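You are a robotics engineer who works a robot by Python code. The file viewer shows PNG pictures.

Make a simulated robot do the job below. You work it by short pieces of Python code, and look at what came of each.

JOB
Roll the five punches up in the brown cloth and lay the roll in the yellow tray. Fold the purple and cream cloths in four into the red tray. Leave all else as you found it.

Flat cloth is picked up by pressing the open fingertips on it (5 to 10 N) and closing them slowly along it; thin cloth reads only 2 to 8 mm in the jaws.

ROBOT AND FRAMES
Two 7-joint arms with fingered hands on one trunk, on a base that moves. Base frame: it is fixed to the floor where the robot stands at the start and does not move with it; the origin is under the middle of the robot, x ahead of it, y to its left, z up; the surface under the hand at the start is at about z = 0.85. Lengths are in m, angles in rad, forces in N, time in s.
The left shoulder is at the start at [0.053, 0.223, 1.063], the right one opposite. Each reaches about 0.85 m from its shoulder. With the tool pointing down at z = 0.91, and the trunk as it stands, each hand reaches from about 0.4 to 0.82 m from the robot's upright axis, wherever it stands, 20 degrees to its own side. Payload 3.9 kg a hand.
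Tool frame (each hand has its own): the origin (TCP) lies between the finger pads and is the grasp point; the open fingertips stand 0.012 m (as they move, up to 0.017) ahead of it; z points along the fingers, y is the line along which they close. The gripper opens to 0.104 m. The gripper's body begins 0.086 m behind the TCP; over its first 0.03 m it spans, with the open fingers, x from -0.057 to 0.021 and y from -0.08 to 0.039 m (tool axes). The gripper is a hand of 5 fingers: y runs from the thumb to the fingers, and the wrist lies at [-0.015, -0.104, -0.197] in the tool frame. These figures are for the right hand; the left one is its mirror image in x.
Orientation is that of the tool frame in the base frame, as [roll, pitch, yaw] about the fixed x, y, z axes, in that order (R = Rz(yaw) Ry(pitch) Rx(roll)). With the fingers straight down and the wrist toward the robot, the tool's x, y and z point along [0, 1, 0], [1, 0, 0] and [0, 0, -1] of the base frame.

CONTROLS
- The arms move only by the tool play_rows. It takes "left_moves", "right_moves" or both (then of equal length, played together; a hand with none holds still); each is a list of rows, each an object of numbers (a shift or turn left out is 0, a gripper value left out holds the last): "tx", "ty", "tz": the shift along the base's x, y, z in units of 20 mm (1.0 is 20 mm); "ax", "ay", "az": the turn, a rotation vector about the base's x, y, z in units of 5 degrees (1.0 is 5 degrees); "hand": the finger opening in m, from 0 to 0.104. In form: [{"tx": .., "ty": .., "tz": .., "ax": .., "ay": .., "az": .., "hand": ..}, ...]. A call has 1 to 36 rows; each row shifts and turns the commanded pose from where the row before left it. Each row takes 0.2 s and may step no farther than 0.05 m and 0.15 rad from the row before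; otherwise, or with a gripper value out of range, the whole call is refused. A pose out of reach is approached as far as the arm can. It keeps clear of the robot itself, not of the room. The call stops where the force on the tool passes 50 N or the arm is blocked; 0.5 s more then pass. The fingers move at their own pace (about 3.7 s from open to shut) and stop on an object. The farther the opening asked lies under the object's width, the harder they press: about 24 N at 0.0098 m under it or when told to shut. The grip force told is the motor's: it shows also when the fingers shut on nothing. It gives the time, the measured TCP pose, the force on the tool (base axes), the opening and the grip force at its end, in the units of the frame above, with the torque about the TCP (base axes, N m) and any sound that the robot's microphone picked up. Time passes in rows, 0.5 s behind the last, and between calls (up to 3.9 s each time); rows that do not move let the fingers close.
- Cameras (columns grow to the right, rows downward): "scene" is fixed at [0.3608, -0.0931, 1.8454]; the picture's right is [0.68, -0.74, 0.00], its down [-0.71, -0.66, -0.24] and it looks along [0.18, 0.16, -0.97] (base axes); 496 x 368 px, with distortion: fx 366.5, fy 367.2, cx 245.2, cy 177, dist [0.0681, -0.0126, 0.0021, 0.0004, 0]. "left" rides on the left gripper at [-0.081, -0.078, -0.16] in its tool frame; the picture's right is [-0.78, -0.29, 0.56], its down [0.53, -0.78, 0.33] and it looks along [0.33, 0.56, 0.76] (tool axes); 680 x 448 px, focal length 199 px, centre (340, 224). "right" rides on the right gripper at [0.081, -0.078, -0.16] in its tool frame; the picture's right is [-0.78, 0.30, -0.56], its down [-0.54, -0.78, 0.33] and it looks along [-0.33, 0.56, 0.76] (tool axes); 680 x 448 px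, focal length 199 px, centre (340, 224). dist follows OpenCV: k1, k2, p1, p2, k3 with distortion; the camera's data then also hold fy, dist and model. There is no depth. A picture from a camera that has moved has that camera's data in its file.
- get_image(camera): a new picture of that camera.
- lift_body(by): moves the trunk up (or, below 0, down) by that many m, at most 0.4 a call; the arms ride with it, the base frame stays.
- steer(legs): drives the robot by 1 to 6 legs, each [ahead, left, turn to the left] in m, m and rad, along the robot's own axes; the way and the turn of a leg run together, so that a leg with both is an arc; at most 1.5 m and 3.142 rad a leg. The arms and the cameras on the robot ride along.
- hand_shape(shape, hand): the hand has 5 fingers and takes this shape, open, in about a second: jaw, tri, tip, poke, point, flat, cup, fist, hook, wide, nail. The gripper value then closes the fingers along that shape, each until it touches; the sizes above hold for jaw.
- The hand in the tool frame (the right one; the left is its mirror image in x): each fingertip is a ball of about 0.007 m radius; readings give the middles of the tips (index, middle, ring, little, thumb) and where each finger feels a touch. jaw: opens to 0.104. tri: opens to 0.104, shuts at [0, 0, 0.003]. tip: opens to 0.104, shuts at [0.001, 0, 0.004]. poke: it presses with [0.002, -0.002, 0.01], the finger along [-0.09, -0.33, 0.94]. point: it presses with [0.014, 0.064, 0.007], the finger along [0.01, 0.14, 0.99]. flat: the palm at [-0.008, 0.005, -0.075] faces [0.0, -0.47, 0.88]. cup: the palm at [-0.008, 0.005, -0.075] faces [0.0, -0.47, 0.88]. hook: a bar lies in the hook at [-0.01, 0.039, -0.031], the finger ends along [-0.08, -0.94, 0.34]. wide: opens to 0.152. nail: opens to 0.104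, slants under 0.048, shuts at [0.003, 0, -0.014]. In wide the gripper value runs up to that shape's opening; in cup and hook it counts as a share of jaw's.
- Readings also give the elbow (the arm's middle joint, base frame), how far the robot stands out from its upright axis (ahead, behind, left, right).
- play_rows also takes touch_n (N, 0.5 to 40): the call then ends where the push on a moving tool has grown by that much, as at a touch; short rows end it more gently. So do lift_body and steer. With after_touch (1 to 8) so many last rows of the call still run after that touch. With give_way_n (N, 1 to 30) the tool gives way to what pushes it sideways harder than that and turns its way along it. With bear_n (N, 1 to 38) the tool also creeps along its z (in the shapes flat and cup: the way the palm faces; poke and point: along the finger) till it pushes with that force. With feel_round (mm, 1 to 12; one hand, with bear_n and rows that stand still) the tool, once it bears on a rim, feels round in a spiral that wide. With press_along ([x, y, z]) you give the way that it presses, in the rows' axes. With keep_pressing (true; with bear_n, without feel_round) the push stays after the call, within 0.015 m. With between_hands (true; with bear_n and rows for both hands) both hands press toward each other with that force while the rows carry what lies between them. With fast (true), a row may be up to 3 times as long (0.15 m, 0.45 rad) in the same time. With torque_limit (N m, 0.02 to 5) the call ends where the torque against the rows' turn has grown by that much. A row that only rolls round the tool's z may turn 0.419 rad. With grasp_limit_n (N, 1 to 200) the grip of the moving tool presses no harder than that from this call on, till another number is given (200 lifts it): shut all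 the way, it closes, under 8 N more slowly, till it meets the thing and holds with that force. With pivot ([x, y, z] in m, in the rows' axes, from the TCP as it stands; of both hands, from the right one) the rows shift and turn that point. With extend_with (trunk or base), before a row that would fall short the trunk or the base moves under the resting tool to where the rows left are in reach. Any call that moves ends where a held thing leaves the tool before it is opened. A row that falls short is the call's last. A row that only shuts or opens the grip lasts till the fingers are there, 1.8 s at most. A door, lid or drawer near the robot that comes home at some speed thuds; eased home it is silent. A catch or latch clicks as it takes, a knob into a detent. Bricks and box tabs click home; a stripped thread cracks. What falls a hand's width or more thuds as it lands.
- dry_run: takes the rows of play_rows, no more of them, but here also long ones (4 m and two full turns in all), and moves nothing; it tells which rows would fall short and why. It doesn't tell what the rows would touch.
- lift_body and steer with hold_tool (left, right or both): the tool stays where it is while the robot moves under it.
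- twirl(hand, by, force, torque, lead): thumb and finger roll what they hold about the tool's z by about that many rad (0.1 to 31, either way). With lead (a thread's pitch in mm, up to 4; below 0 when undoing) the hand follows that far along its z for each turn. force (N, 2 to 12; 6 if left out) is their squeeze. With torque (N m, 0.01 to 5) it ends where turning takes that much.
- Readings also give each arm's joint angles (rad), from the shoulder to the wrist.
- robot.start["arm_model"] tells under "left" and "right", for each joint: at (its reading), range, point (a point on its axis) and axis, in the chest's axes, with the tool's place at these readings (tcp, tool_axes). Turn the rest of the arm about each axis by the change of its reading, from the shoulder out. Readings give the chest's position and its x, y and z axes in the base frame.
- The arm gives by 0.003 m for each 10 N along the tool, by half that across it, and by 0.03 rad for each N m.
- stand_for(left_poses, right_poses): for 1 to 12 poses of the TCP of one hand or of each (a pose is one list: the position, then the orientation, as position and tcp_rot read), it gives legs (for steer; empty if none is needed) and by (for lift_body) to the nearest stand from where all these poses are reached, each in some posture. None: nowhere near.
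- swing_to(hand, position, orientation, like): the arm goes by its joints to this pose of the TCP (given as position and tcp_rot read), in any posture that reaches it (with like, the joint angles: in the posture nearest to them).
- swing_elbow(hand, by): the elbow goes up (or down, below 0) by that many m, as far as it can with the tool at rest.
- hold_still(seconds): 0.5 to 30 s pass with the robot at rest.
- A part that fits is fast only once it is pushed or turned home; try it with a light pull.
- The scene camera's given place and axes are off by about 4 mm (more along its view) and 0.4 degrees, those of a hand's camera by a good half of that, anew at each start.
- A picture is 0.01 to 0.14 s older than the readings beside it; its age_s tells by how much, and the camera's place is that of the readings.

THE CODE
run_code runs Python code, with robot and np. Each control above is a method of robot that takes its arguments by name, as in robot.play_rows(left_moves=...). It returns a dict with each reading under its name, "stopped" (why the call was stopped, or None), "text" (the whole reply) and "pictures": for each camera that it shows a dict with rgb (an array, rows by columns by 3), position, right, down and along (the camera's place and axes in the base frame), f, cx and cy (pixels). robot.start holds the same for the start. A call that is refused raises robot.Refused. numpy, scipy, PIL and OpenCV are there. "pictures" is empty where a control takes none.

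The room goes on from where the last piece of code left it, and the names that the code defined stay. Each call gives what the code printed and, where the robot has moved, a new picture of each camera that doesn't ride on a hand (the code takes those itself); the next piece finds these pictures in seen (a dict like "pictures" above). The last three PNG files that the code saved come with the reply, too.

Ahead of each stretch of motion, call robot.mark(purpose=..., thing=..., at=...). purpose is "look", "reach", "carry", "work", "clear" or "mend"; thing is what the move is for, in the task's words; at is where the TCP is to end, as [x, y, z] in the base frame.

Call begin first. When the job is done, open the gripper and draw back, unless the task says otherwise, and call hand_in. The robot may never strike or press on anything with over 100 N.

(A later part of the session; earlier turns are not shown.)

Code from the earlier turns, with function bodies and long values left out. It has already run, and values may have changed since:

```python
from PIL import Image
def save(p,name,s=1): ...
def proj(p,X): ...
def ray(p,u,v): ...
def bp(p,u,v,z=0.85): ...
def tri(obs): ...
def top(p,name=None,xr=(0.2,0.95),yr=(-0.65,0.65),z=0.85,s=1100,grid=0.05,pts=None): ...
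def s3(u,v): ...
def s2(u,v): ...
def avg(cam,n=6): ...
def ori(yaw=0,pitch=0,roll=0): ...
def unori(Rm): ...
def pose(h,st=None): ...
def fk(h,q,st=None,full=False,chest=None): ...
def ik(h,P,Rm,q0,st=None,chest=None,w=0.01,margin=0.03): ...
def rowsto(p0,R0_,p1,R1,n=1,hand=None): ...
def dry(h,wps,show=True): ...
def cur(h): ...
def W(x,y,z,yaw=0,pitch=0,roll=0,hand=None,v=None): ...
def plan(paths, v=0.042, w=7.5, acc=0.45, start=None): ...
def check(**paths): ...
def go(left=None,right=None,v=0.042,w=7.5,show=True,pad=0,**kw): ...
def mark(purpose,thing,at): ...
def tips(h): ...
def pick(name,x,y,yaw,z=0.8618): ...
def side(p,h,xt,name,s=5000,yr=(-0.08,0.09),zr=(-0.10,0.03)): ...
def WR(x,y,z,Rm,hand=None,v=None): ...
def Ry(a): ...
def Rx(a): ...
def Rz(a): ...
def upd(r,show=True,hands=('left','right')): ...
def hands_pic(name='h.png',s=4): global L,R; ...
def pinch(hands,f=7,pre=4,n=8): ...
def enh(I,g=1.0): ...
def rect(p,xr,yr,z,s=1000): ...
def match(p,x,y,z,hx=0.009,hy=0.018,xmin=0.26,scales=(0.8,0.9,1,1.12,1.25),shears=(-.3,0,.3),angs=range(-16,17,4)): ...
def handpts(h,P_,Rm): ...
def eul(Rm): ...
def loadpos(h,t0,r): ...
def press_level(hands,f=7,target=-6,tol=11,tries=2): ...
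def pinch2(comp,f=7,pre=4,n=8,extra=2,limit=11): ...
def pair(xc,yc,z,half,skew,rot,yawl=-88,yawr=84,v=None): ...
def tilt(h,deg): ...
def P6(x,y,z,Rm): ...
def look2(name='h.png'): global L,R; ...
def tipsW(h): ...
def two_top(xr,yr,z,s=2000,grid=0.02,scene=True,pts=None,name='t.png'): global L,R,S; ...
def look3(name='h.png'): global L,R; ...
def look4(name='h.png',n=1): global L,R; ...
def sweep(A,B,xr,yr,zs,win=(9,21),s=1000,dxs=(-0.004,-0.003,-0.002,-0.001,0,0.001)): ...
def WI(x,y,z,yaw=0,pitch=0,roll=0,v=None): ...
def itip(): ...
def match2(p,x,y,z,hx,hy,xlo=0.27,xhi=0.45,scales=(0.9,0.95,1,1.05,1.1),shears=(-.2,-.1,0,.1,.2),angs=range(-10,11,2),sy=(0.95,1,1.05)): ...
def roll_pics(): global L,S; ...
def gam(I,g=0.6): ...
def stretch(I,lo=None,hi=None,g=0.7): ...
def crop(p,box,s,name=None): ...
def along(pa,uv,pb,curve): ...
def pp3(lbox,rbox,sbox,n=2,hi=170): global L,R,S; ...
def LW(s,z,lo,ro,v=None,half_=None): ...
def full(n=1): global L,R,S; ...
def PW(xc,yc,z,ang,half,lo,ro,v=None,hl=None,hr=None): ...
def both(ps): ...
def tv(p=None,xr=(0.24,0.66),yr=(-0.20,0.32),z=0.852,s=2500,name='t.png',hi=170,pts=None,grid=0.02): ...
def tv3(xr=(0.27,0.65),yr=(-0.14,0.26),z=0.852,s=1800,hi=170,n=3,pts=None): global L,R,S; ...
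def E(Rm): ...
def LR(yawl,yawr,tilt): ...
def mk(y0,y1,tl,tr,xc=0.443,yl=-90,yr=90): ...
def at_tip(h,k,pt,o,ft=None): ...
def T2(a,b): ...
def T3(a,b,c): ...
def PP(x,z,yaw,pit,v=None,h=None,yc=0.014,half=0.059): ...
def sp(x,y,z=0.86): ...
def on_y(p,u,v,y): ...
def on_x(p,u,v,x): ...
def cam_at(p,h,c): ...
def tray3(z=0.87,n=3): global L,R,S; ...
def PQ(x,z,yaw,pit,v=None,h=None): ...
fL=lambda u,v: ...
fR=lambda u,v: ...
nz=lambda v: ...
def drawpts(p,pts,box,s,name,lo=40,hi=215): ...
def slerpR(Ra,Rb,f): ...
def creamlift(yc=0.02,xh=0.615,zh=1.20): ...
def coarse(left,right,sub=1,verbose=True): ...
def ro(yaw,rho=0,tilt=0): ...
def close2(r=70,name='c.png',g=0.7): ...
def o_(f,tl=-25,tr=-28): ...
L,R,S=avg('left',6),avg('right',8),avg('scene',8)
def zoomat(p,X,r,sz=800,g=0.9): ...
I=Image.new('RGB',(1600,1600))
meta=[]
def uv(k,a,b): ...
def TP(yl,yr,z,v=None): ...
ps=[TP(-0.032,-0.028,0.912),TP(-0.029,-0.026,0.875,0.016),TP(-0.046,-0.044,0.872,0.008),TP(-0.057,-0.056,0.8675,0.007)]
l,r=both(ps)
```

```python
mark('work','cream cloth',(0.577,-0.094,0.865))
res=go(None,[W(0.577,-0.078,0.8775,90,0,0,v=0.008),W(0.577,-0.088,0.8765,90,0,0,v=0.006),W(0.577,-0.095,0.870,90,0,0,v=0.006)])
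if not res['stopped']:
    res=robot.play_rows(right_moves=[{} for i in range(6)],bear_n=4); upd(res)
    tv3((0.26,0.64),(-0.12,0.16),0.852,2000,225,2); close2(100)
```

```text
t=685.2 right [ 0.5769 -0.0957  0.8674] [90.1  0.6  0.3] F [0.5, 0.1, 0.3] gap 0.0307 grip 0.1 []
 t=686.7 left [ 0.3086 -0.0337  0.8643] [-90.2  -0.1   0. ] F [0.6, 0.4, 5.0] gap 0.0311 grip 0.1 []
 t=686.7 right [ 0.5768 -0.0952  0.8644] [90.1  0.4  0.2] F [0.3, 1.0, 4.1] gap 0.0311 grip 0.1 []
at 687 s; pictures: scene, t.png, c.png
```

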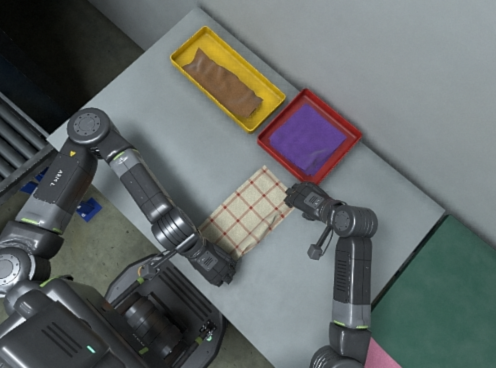

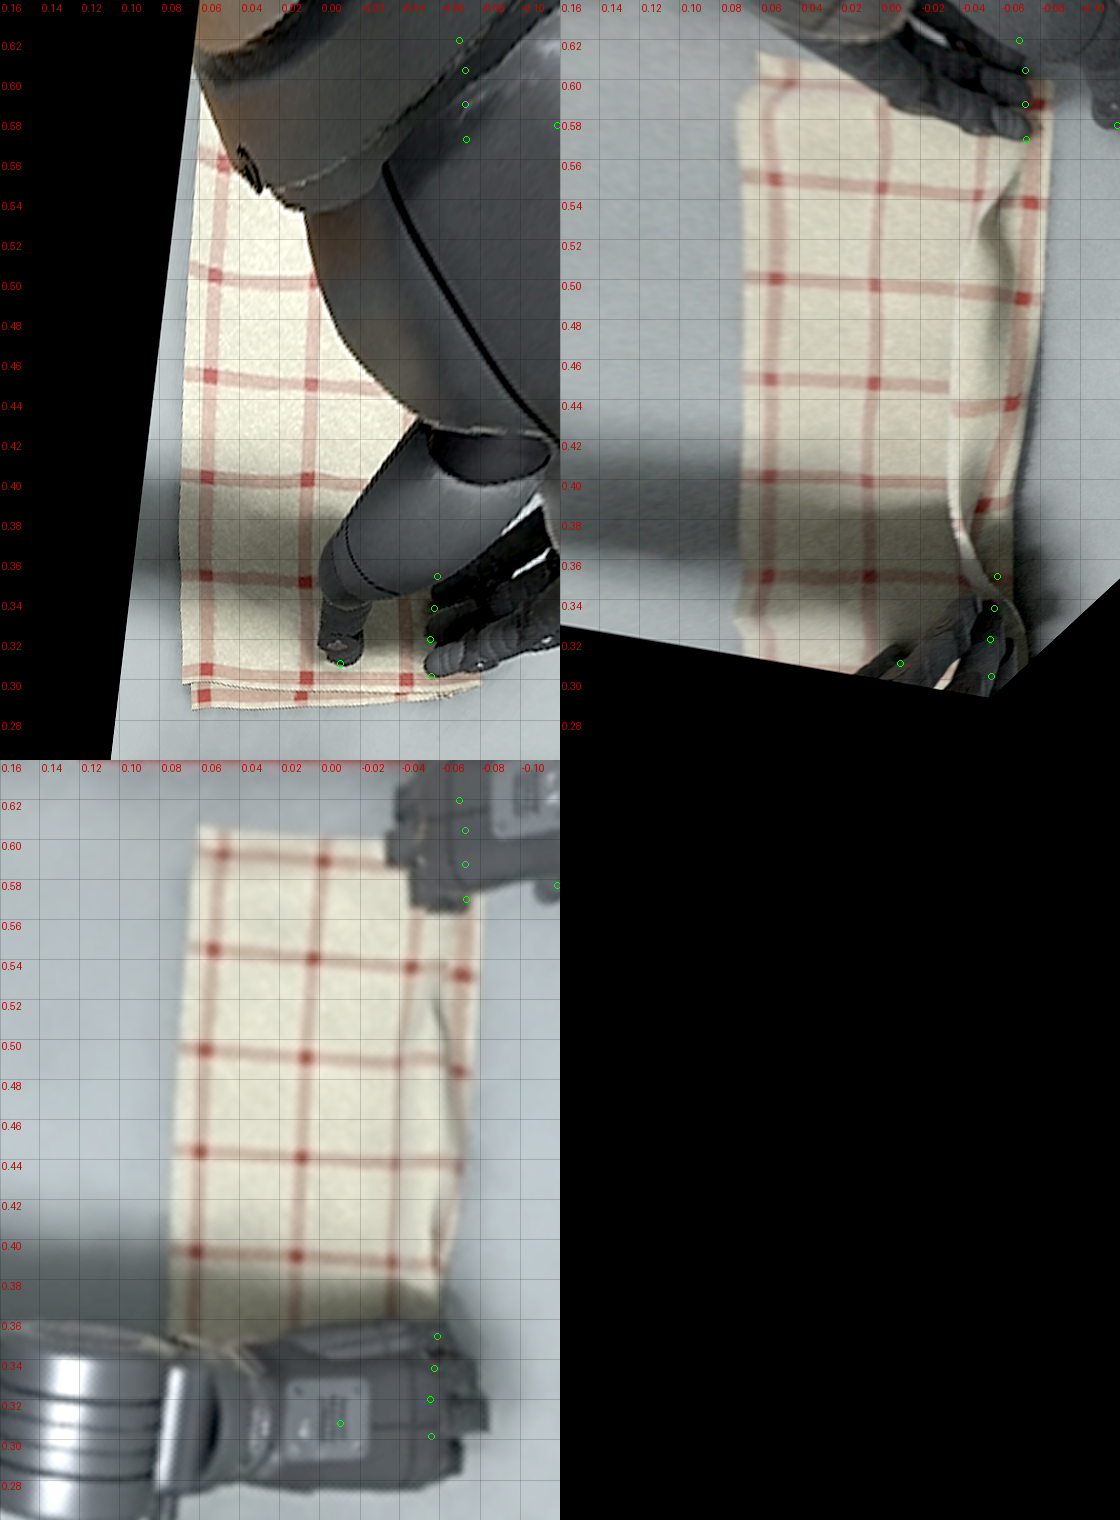

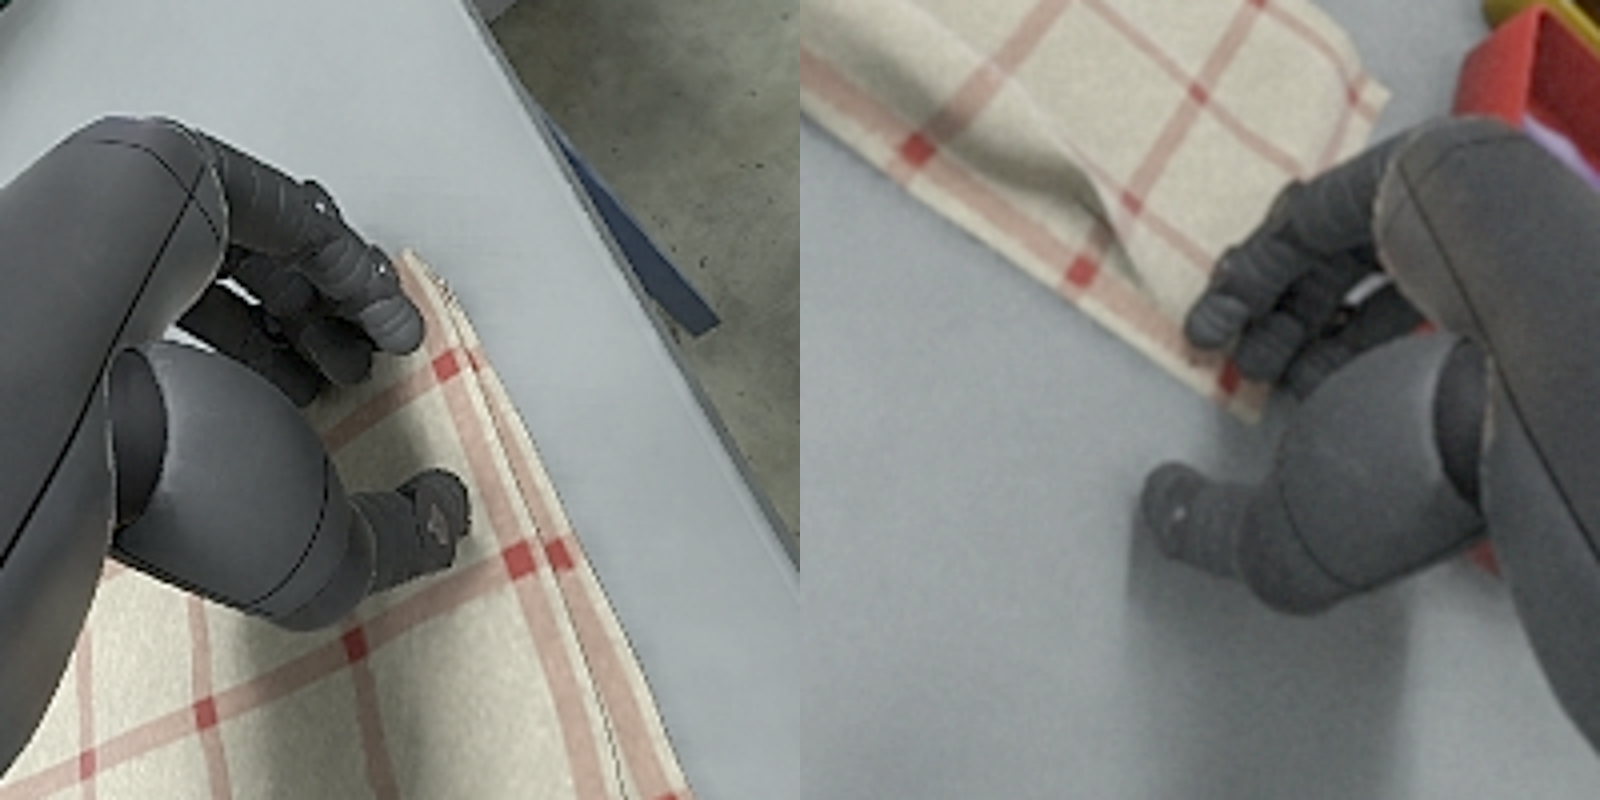

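```python
p=[W(0.565,-0.085,0.895,90,0,0,v=0.02),W(0.48,-0.058,0.90,90,0,0,v=0.03),W(0.44,-0.056,0.88,90,0,0,v=0.02),W(0.44,-0.078,0.878,90,0,0,v=0.008),W(0.44,-0.093,0.871,90,0,0,v=0.007)]
if check(right=p):
    mark('work','cream cloth',(0.44,-0.093,0.865))
    res=go(None,p)
    if not res['stopped']:
        res=robot.play_rows(right_moves=[{} for i in range(7)],bear_n=4); upd(res)
        tv3((0.26,0.64),(-0.12,0.16),0.852,2000,225,2); close2(140)
```

```text
14 rows: every row is in reach
 t=690.0 right [ 0.44   -0.0938  0.8684] [90.1 -0.1 -0.1] F [0.2, 0.6, 0.0] gap 0.0317 grip 0.1 []
 t=691.8 left [ 0.3085 -0.0339  0.8642] [-90.2  -0.1   0. ] F [0.6, 0.0, 3.7] gap 0.0315 grip 0.0 []
 t=691.8 right [ 0.4397 -0.0935  0.8629] [90.  -0.3 -0.2] F [0.1, 0.6, 4.6] gap 0.0313 grip 0.1 []
at 692 s; pictures: scene, t.png, c.png
```

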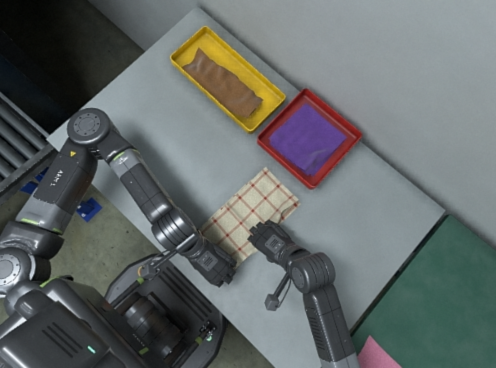

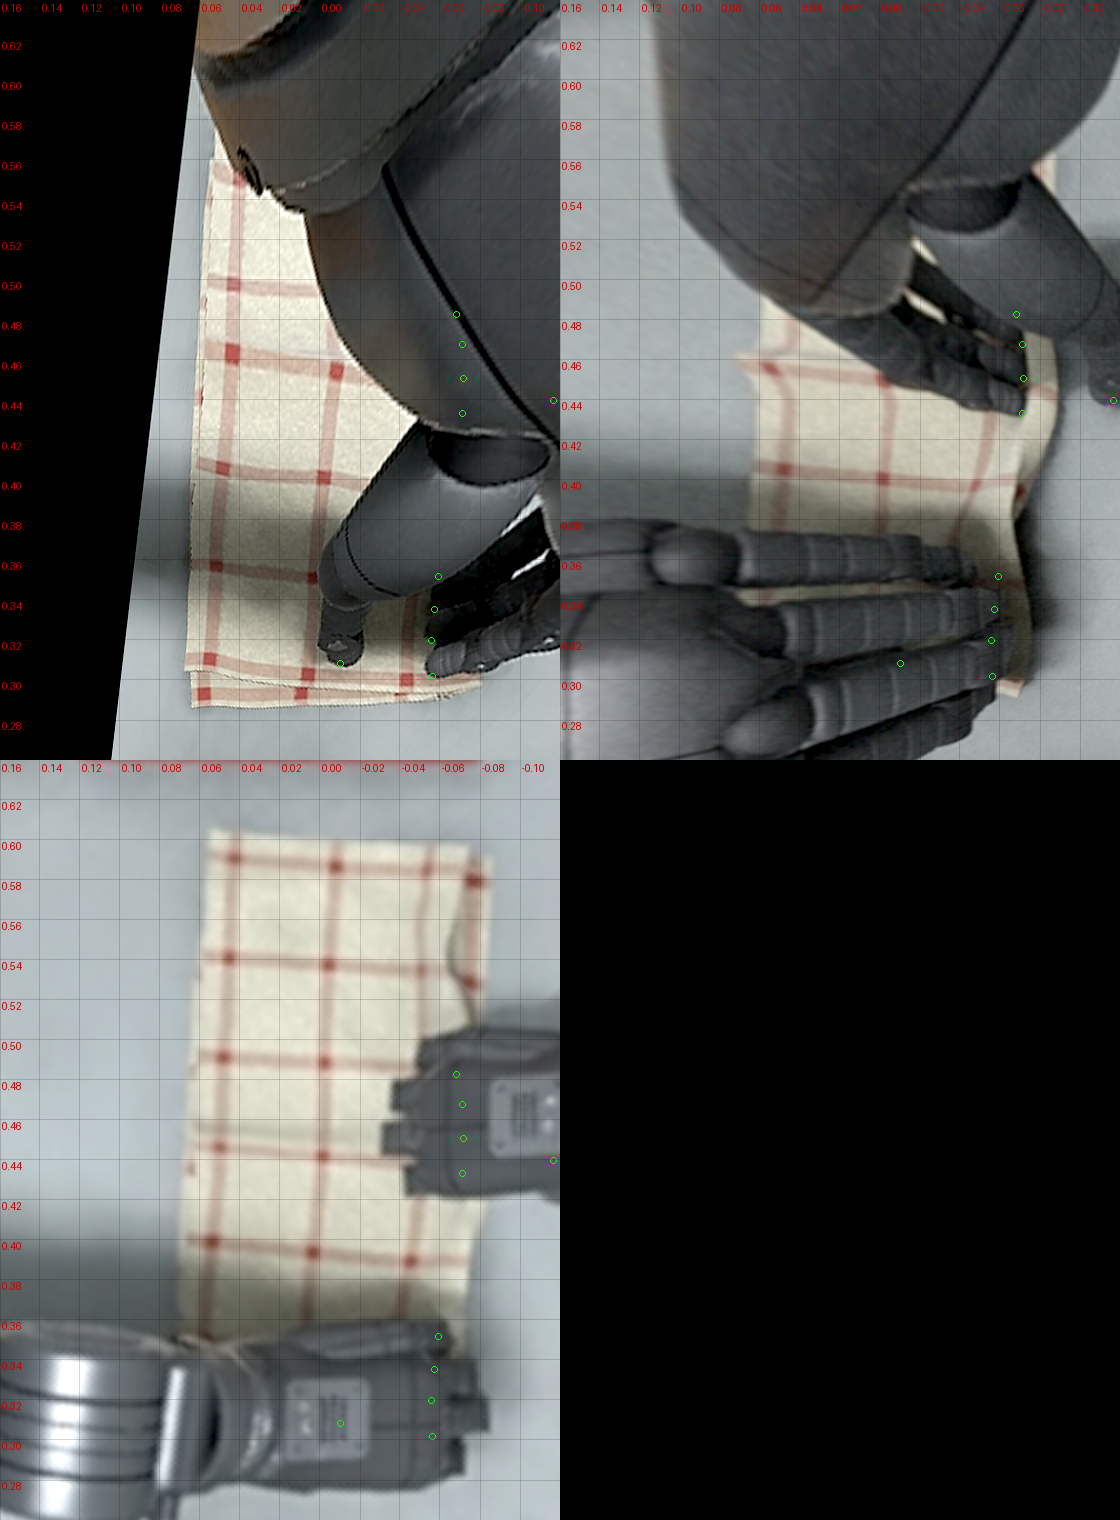

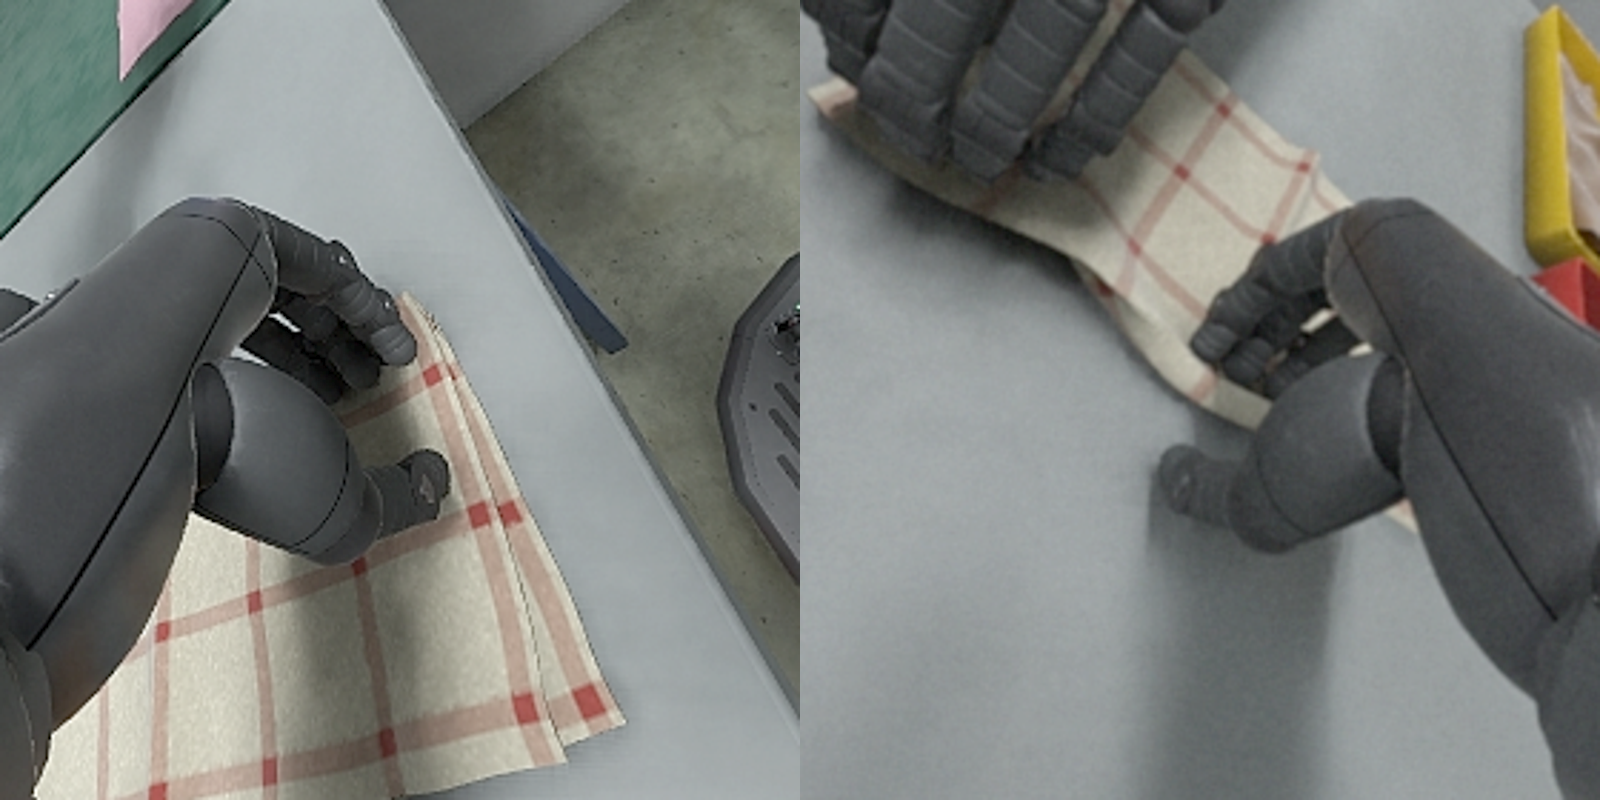

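```python
l=[W(0.315,-0.03,0.90,-85,0,0,v=0.02),W(0.39,0.03,0.925,-45,0,0,hand=0.056),W(0.447,0.05,0.905,-4,0,0)]
r=[W(0.44,-0.10,0.90,85,0,0),W(0.445,-0.17,0.925,50,0,0,hand=0.056),W(0.447,-0.19,0.92,8,0,0)]
if check(left=l+[W(0.447,0.045,0.865,-4,0,0)],right=r+[r[-1]]):
    mark('reach','cream cloth',(0.447,0.047,0.866))
    res=go(l,r); tv3((0.26,0.64),(-0.13,0.13),0.852,2200,225,3); full(2)
```

```text
16 rows: every row is in reach
 t=695.5 left [0.4467 0.0495 0.9037] [-3.5  0.1 -0. ] F [-0.5, -0.1, 0.1] gap 0.0546 grip 0.0 []
 t=695.5 right [ 0.4466 -0.1909  0.9184] [8.1 0.4 0.3] F [0.6, 0.3, 0.1] gap 0.0544 grip 0.0 []
at 695 s; pictures: scene, r.png, l.png, s.png
```

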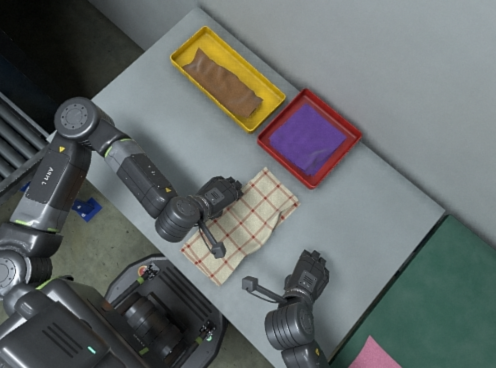

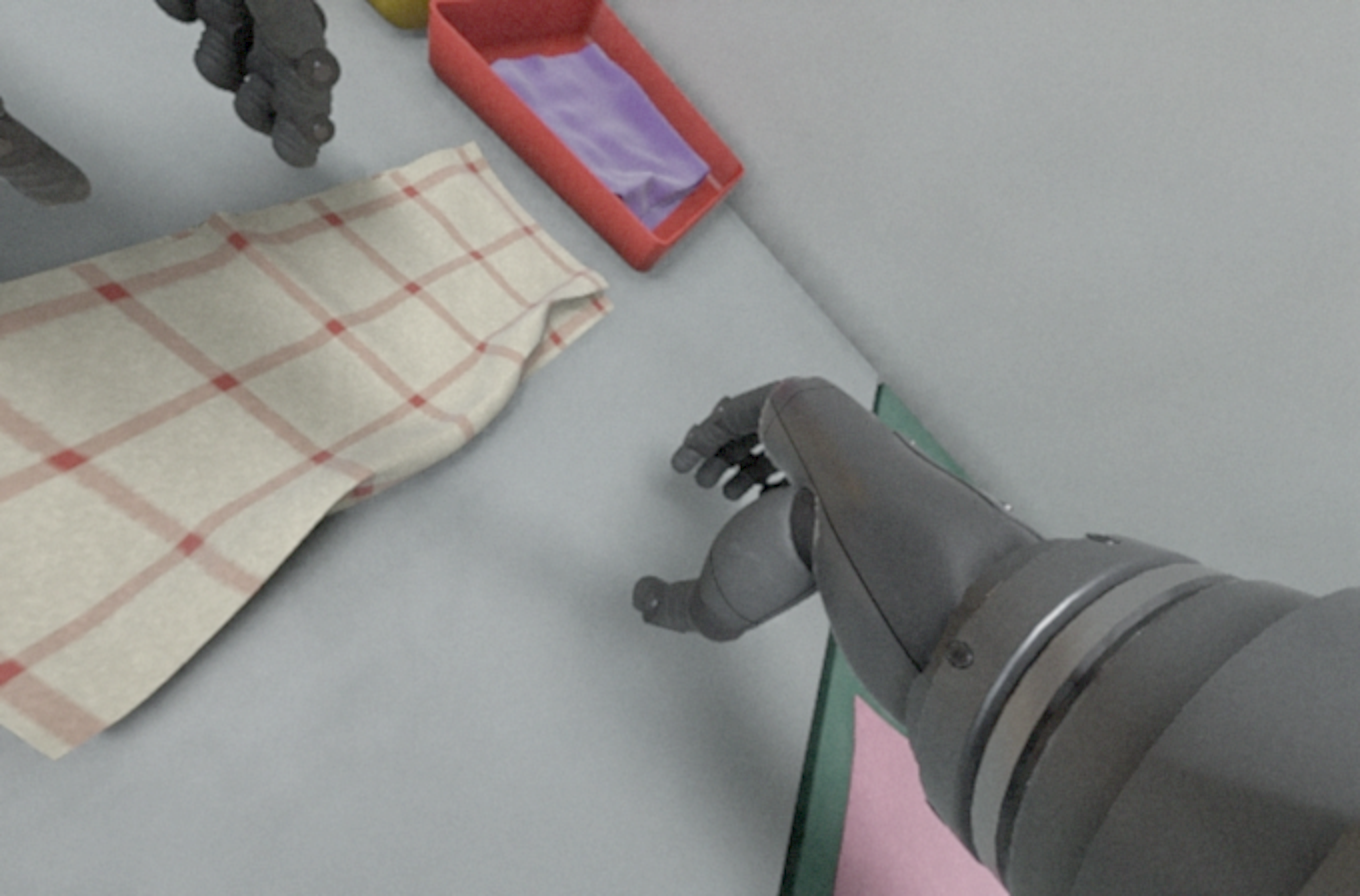

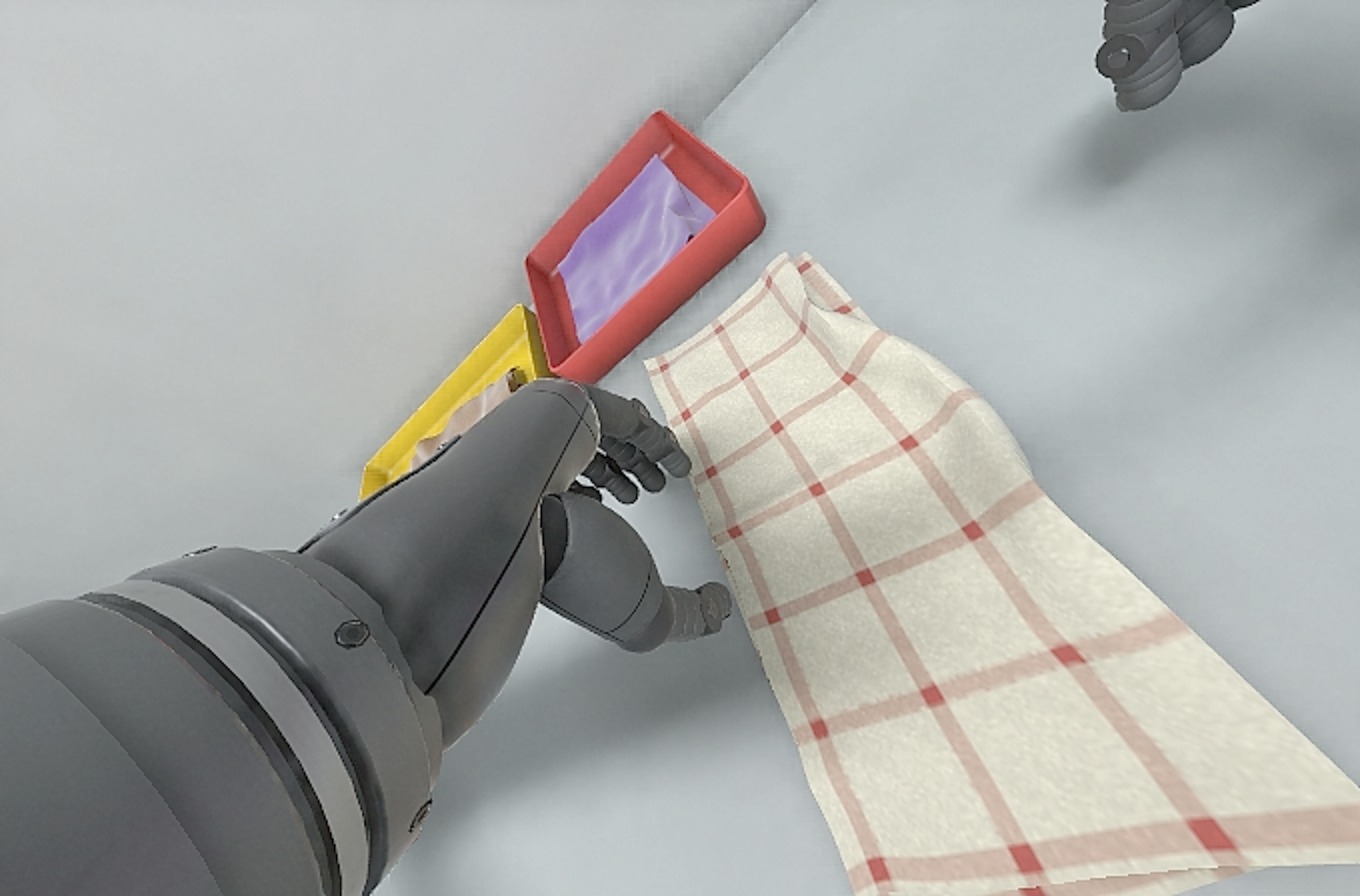

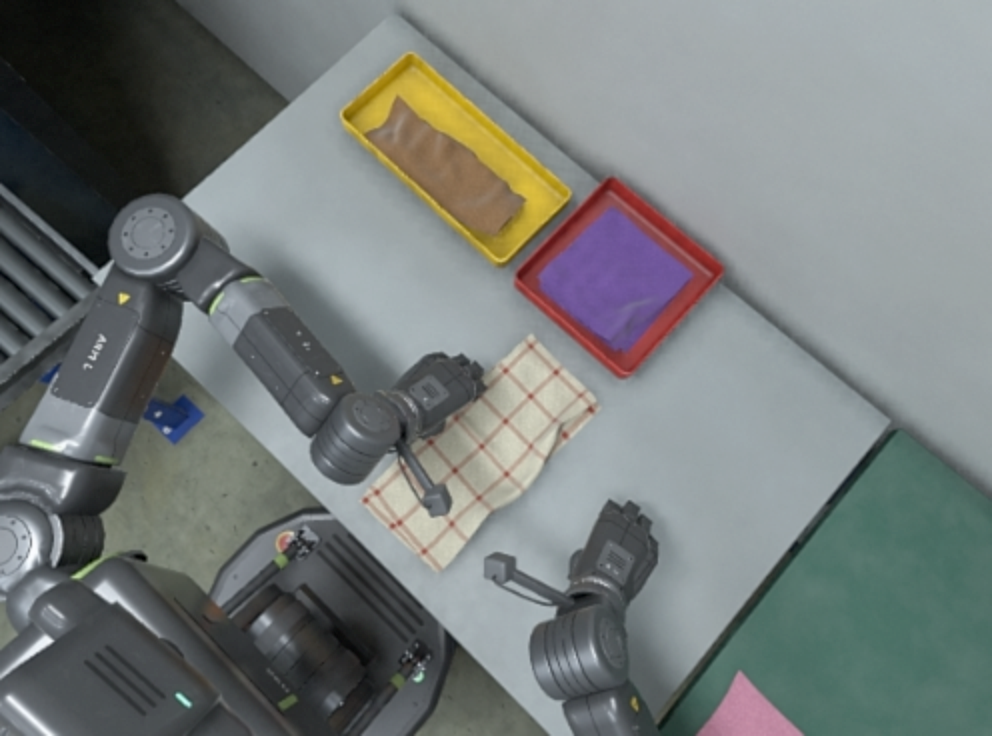

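View t.png

```text
The path t.png is not an absolute path, it should start with `/`. Maybe you meant /t.png?
```

```python
tv3((0.26,0.64),(-0.13,0.13),0.852,2200,225,3)
```

```text
at 695 s; pictures: t.png
```

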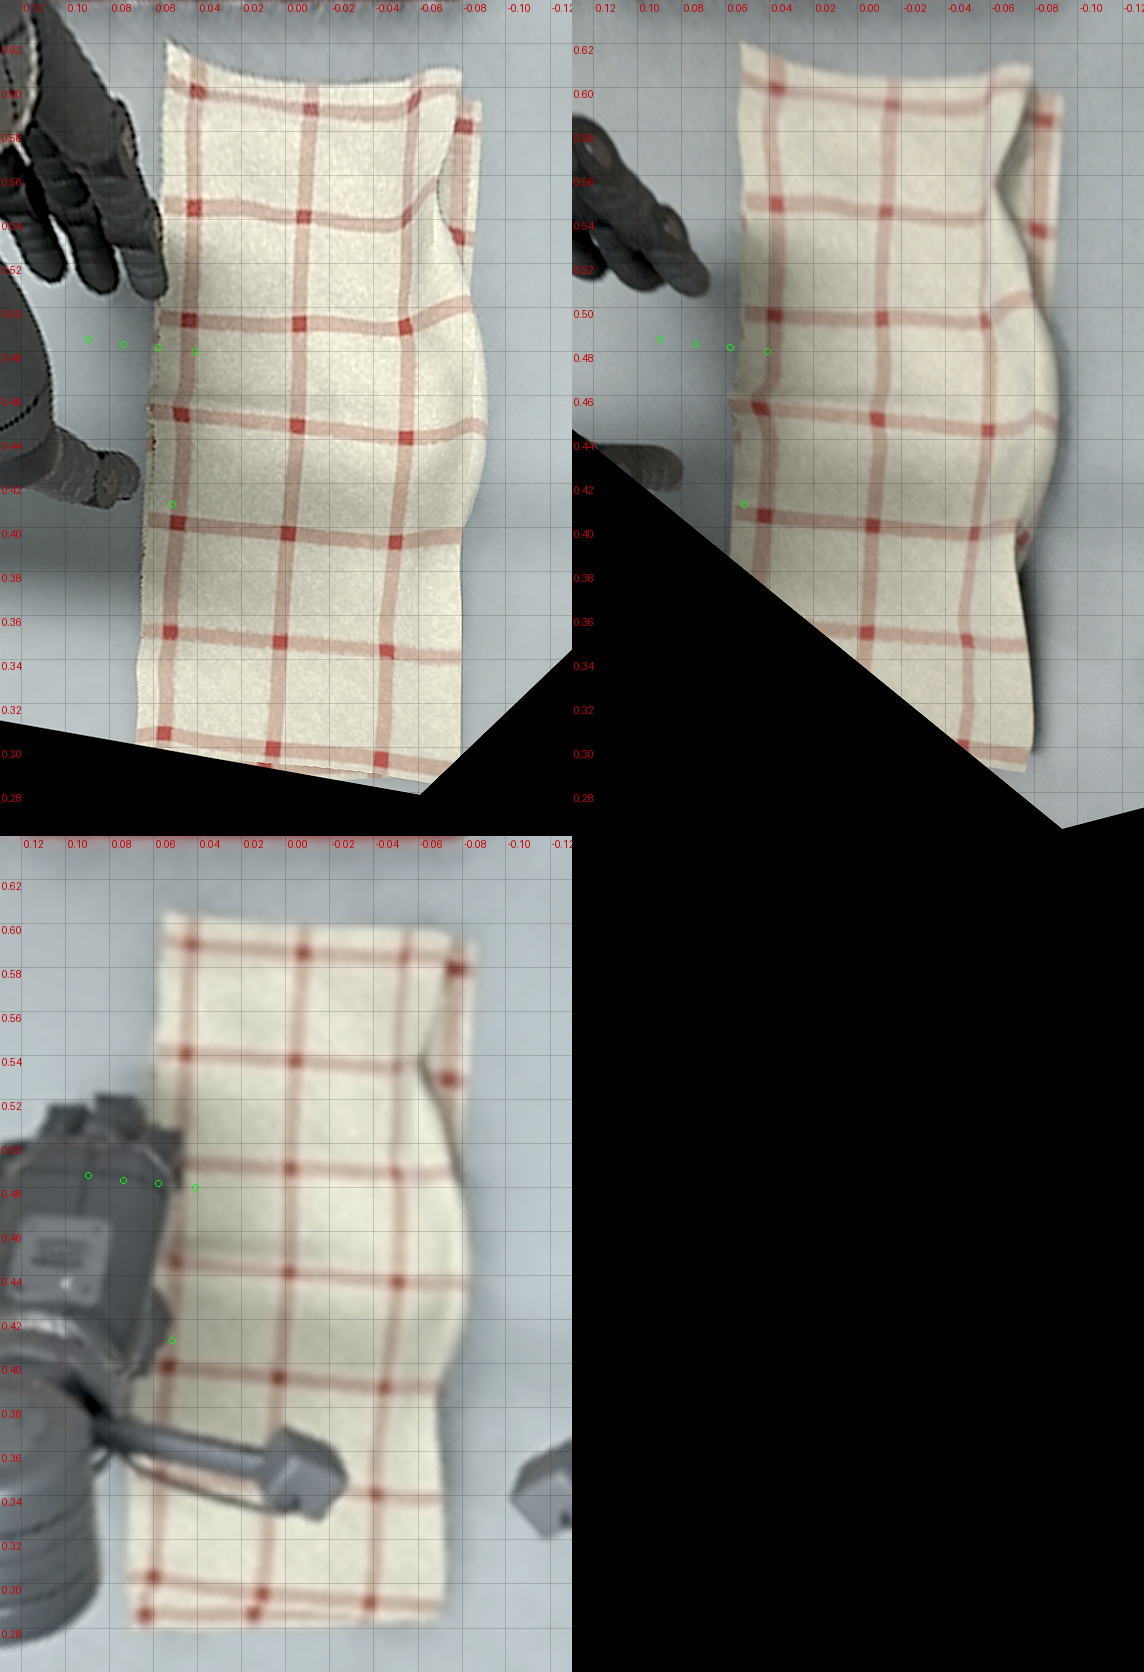

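```python
res=go([W(0.451,0.044,0.885,-4,0,0,v=0.016),W(0.451,0.044,0.8665,-4,0,0,v=0.010)],None)
if not res['stopped']:
    res=pinch2({'left':(0,0)},f=7,pre=4,n=11,extra=2)
    tv3((0.28,0.64),(-0.13,0.13),0.852,2200,225,3); close2(100)
```

```text
t=696.7 left [0.4512 0.0442 0.8666] [-4.1  0.1  0. ] F [-0.4, 0.2, 0.4] gap 0.0546 grip 0.1 []
 t=702.7 left [0.4509 0.0437 0.8635] [-4.1 -0.1 -0.1] F [-0.4, 0.0, 8.0] gap 0.0 grip 11.6 []
left [[-0.007, 0.0026, 0.004], [0.0109, 0.0033, 0.0026], [0.0279, -0.0005, 0.0008], [0.0425, 0.003, -0.0122], [-0.0006, -0.0124, 0.0023]]
at 703 s; pictures: scene, t.png, c.png
```

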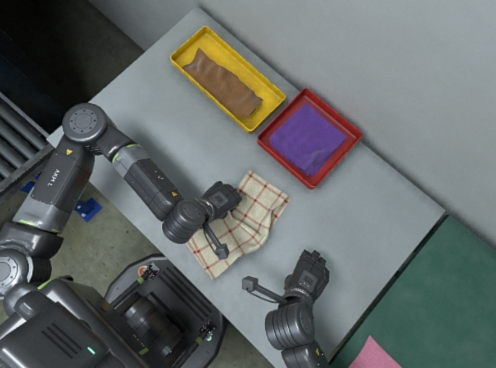

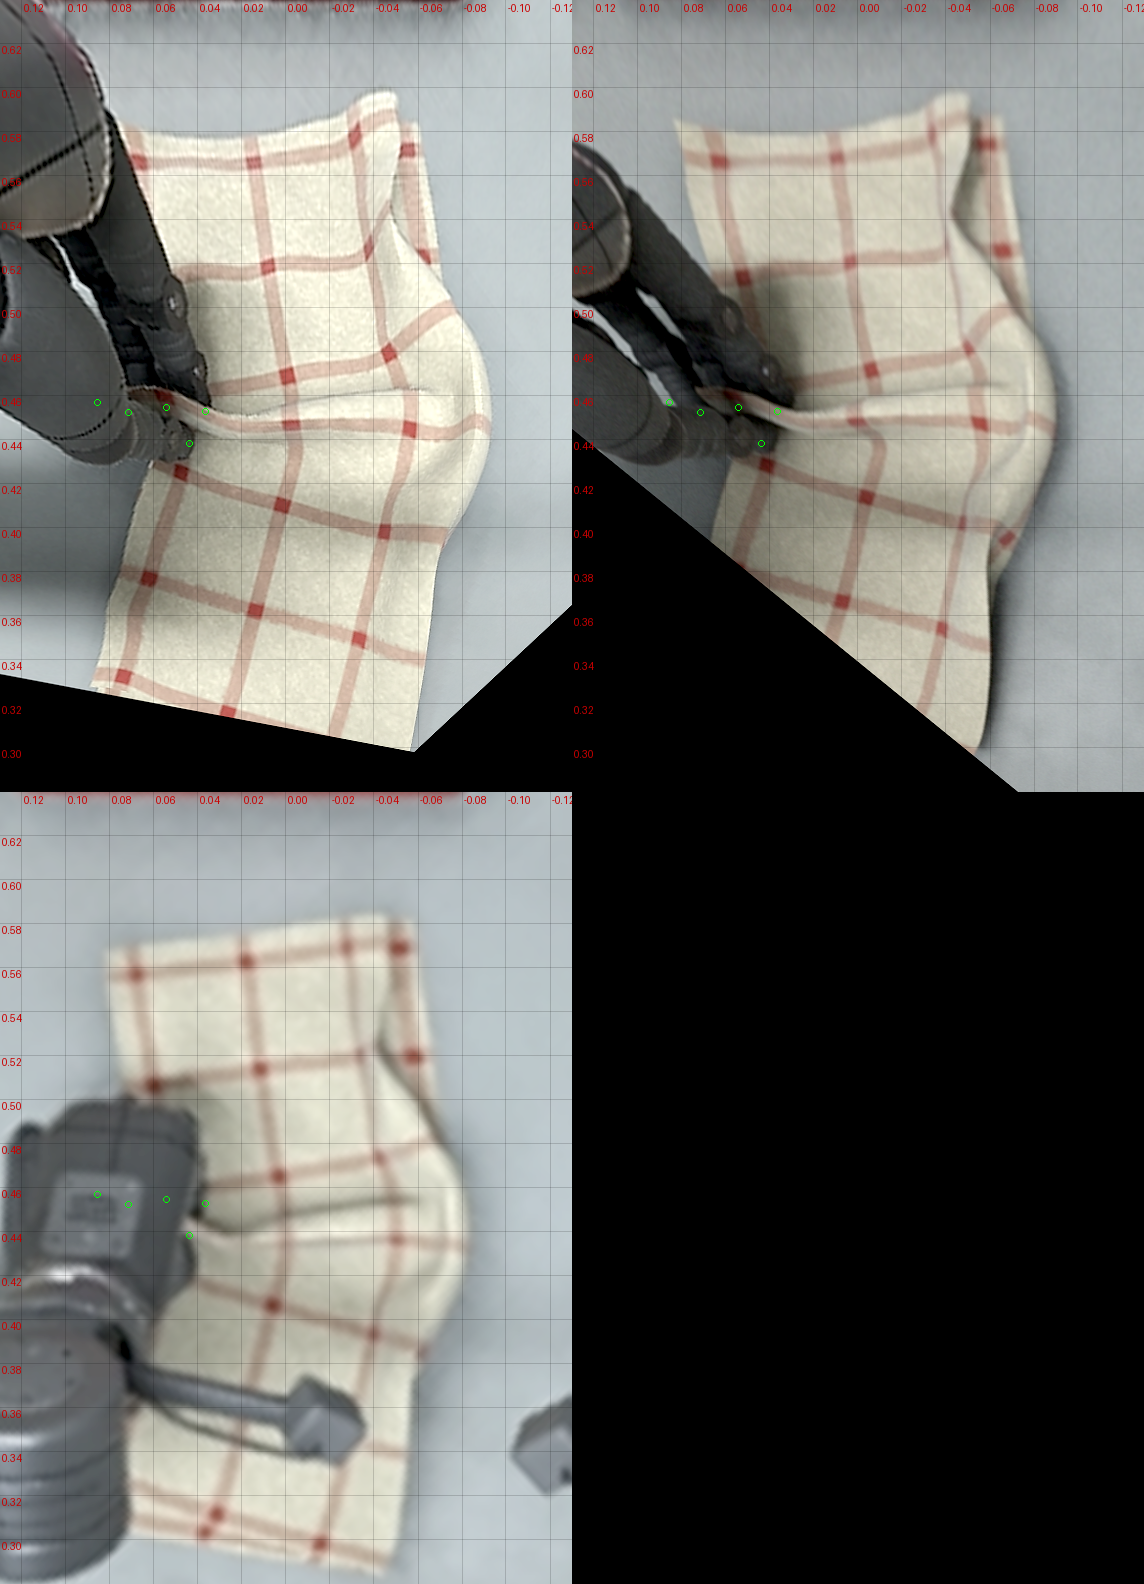

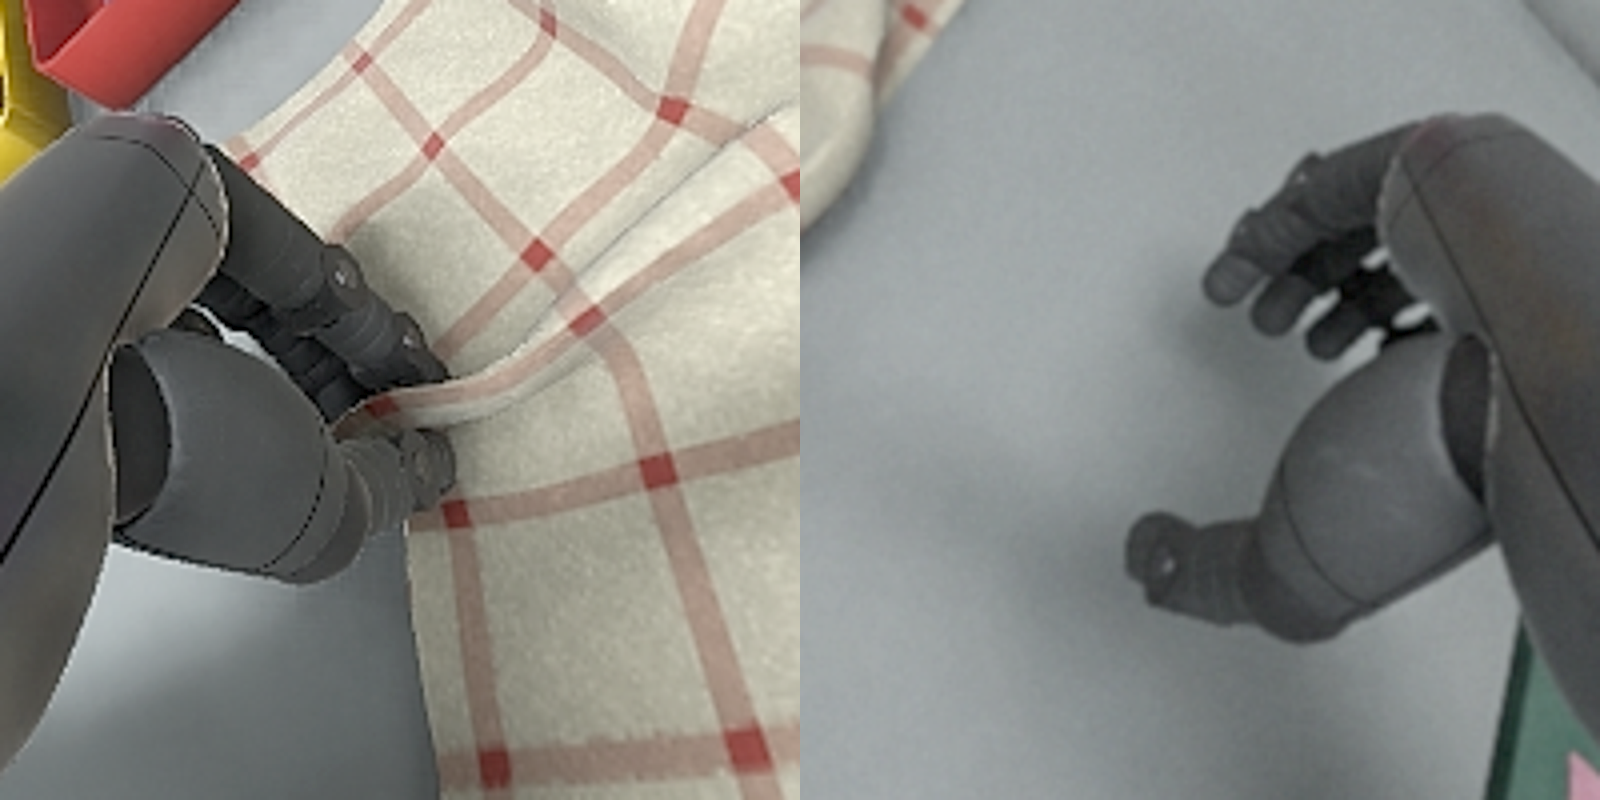

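```python
l=[W(0.451,0.044,0.874,-6,-18,0),W(0.451,0.044,0.877,-8,-32,0),W(0.451,0.044,0.877,-8,-32,0)]
r=[W(0.446,-0.17,0.915,6,0,0,hand=0.052),W(0.444,-0.10,0.905,2,0,0),W(0.444,-0.061,0.895,0,0,0)]
ok=check(left=l+[l[-1]],right=r+[W(0.444,-0.060,0.864,0,0,0)])
if ok:
    mark('reach','cream cloth',(0.444,-0.061,0.867))
    res=go(l,r,v=0.03,w=6); tv3((0.28,0.64),(-0.13,0.13),0.852,2200,225,3); close2(120)
```

```text
9 rows: every row is in reach
 t=705.5 left [0.4507 0.0451 0.8731] [ -7.9 -31.7   0.3] F [-0.5, 0.0, 0.0] gap 0.0 grip 11.2 []
 t=705.5 right [ 0.444  -0.0606  0.8947] [ 0.   0.3 -0.2] F [0.3, 0.2, 0.2] gap 0.0519 grip 0.0 []
at 706 s; pictures: scene, t.png, c.png
```

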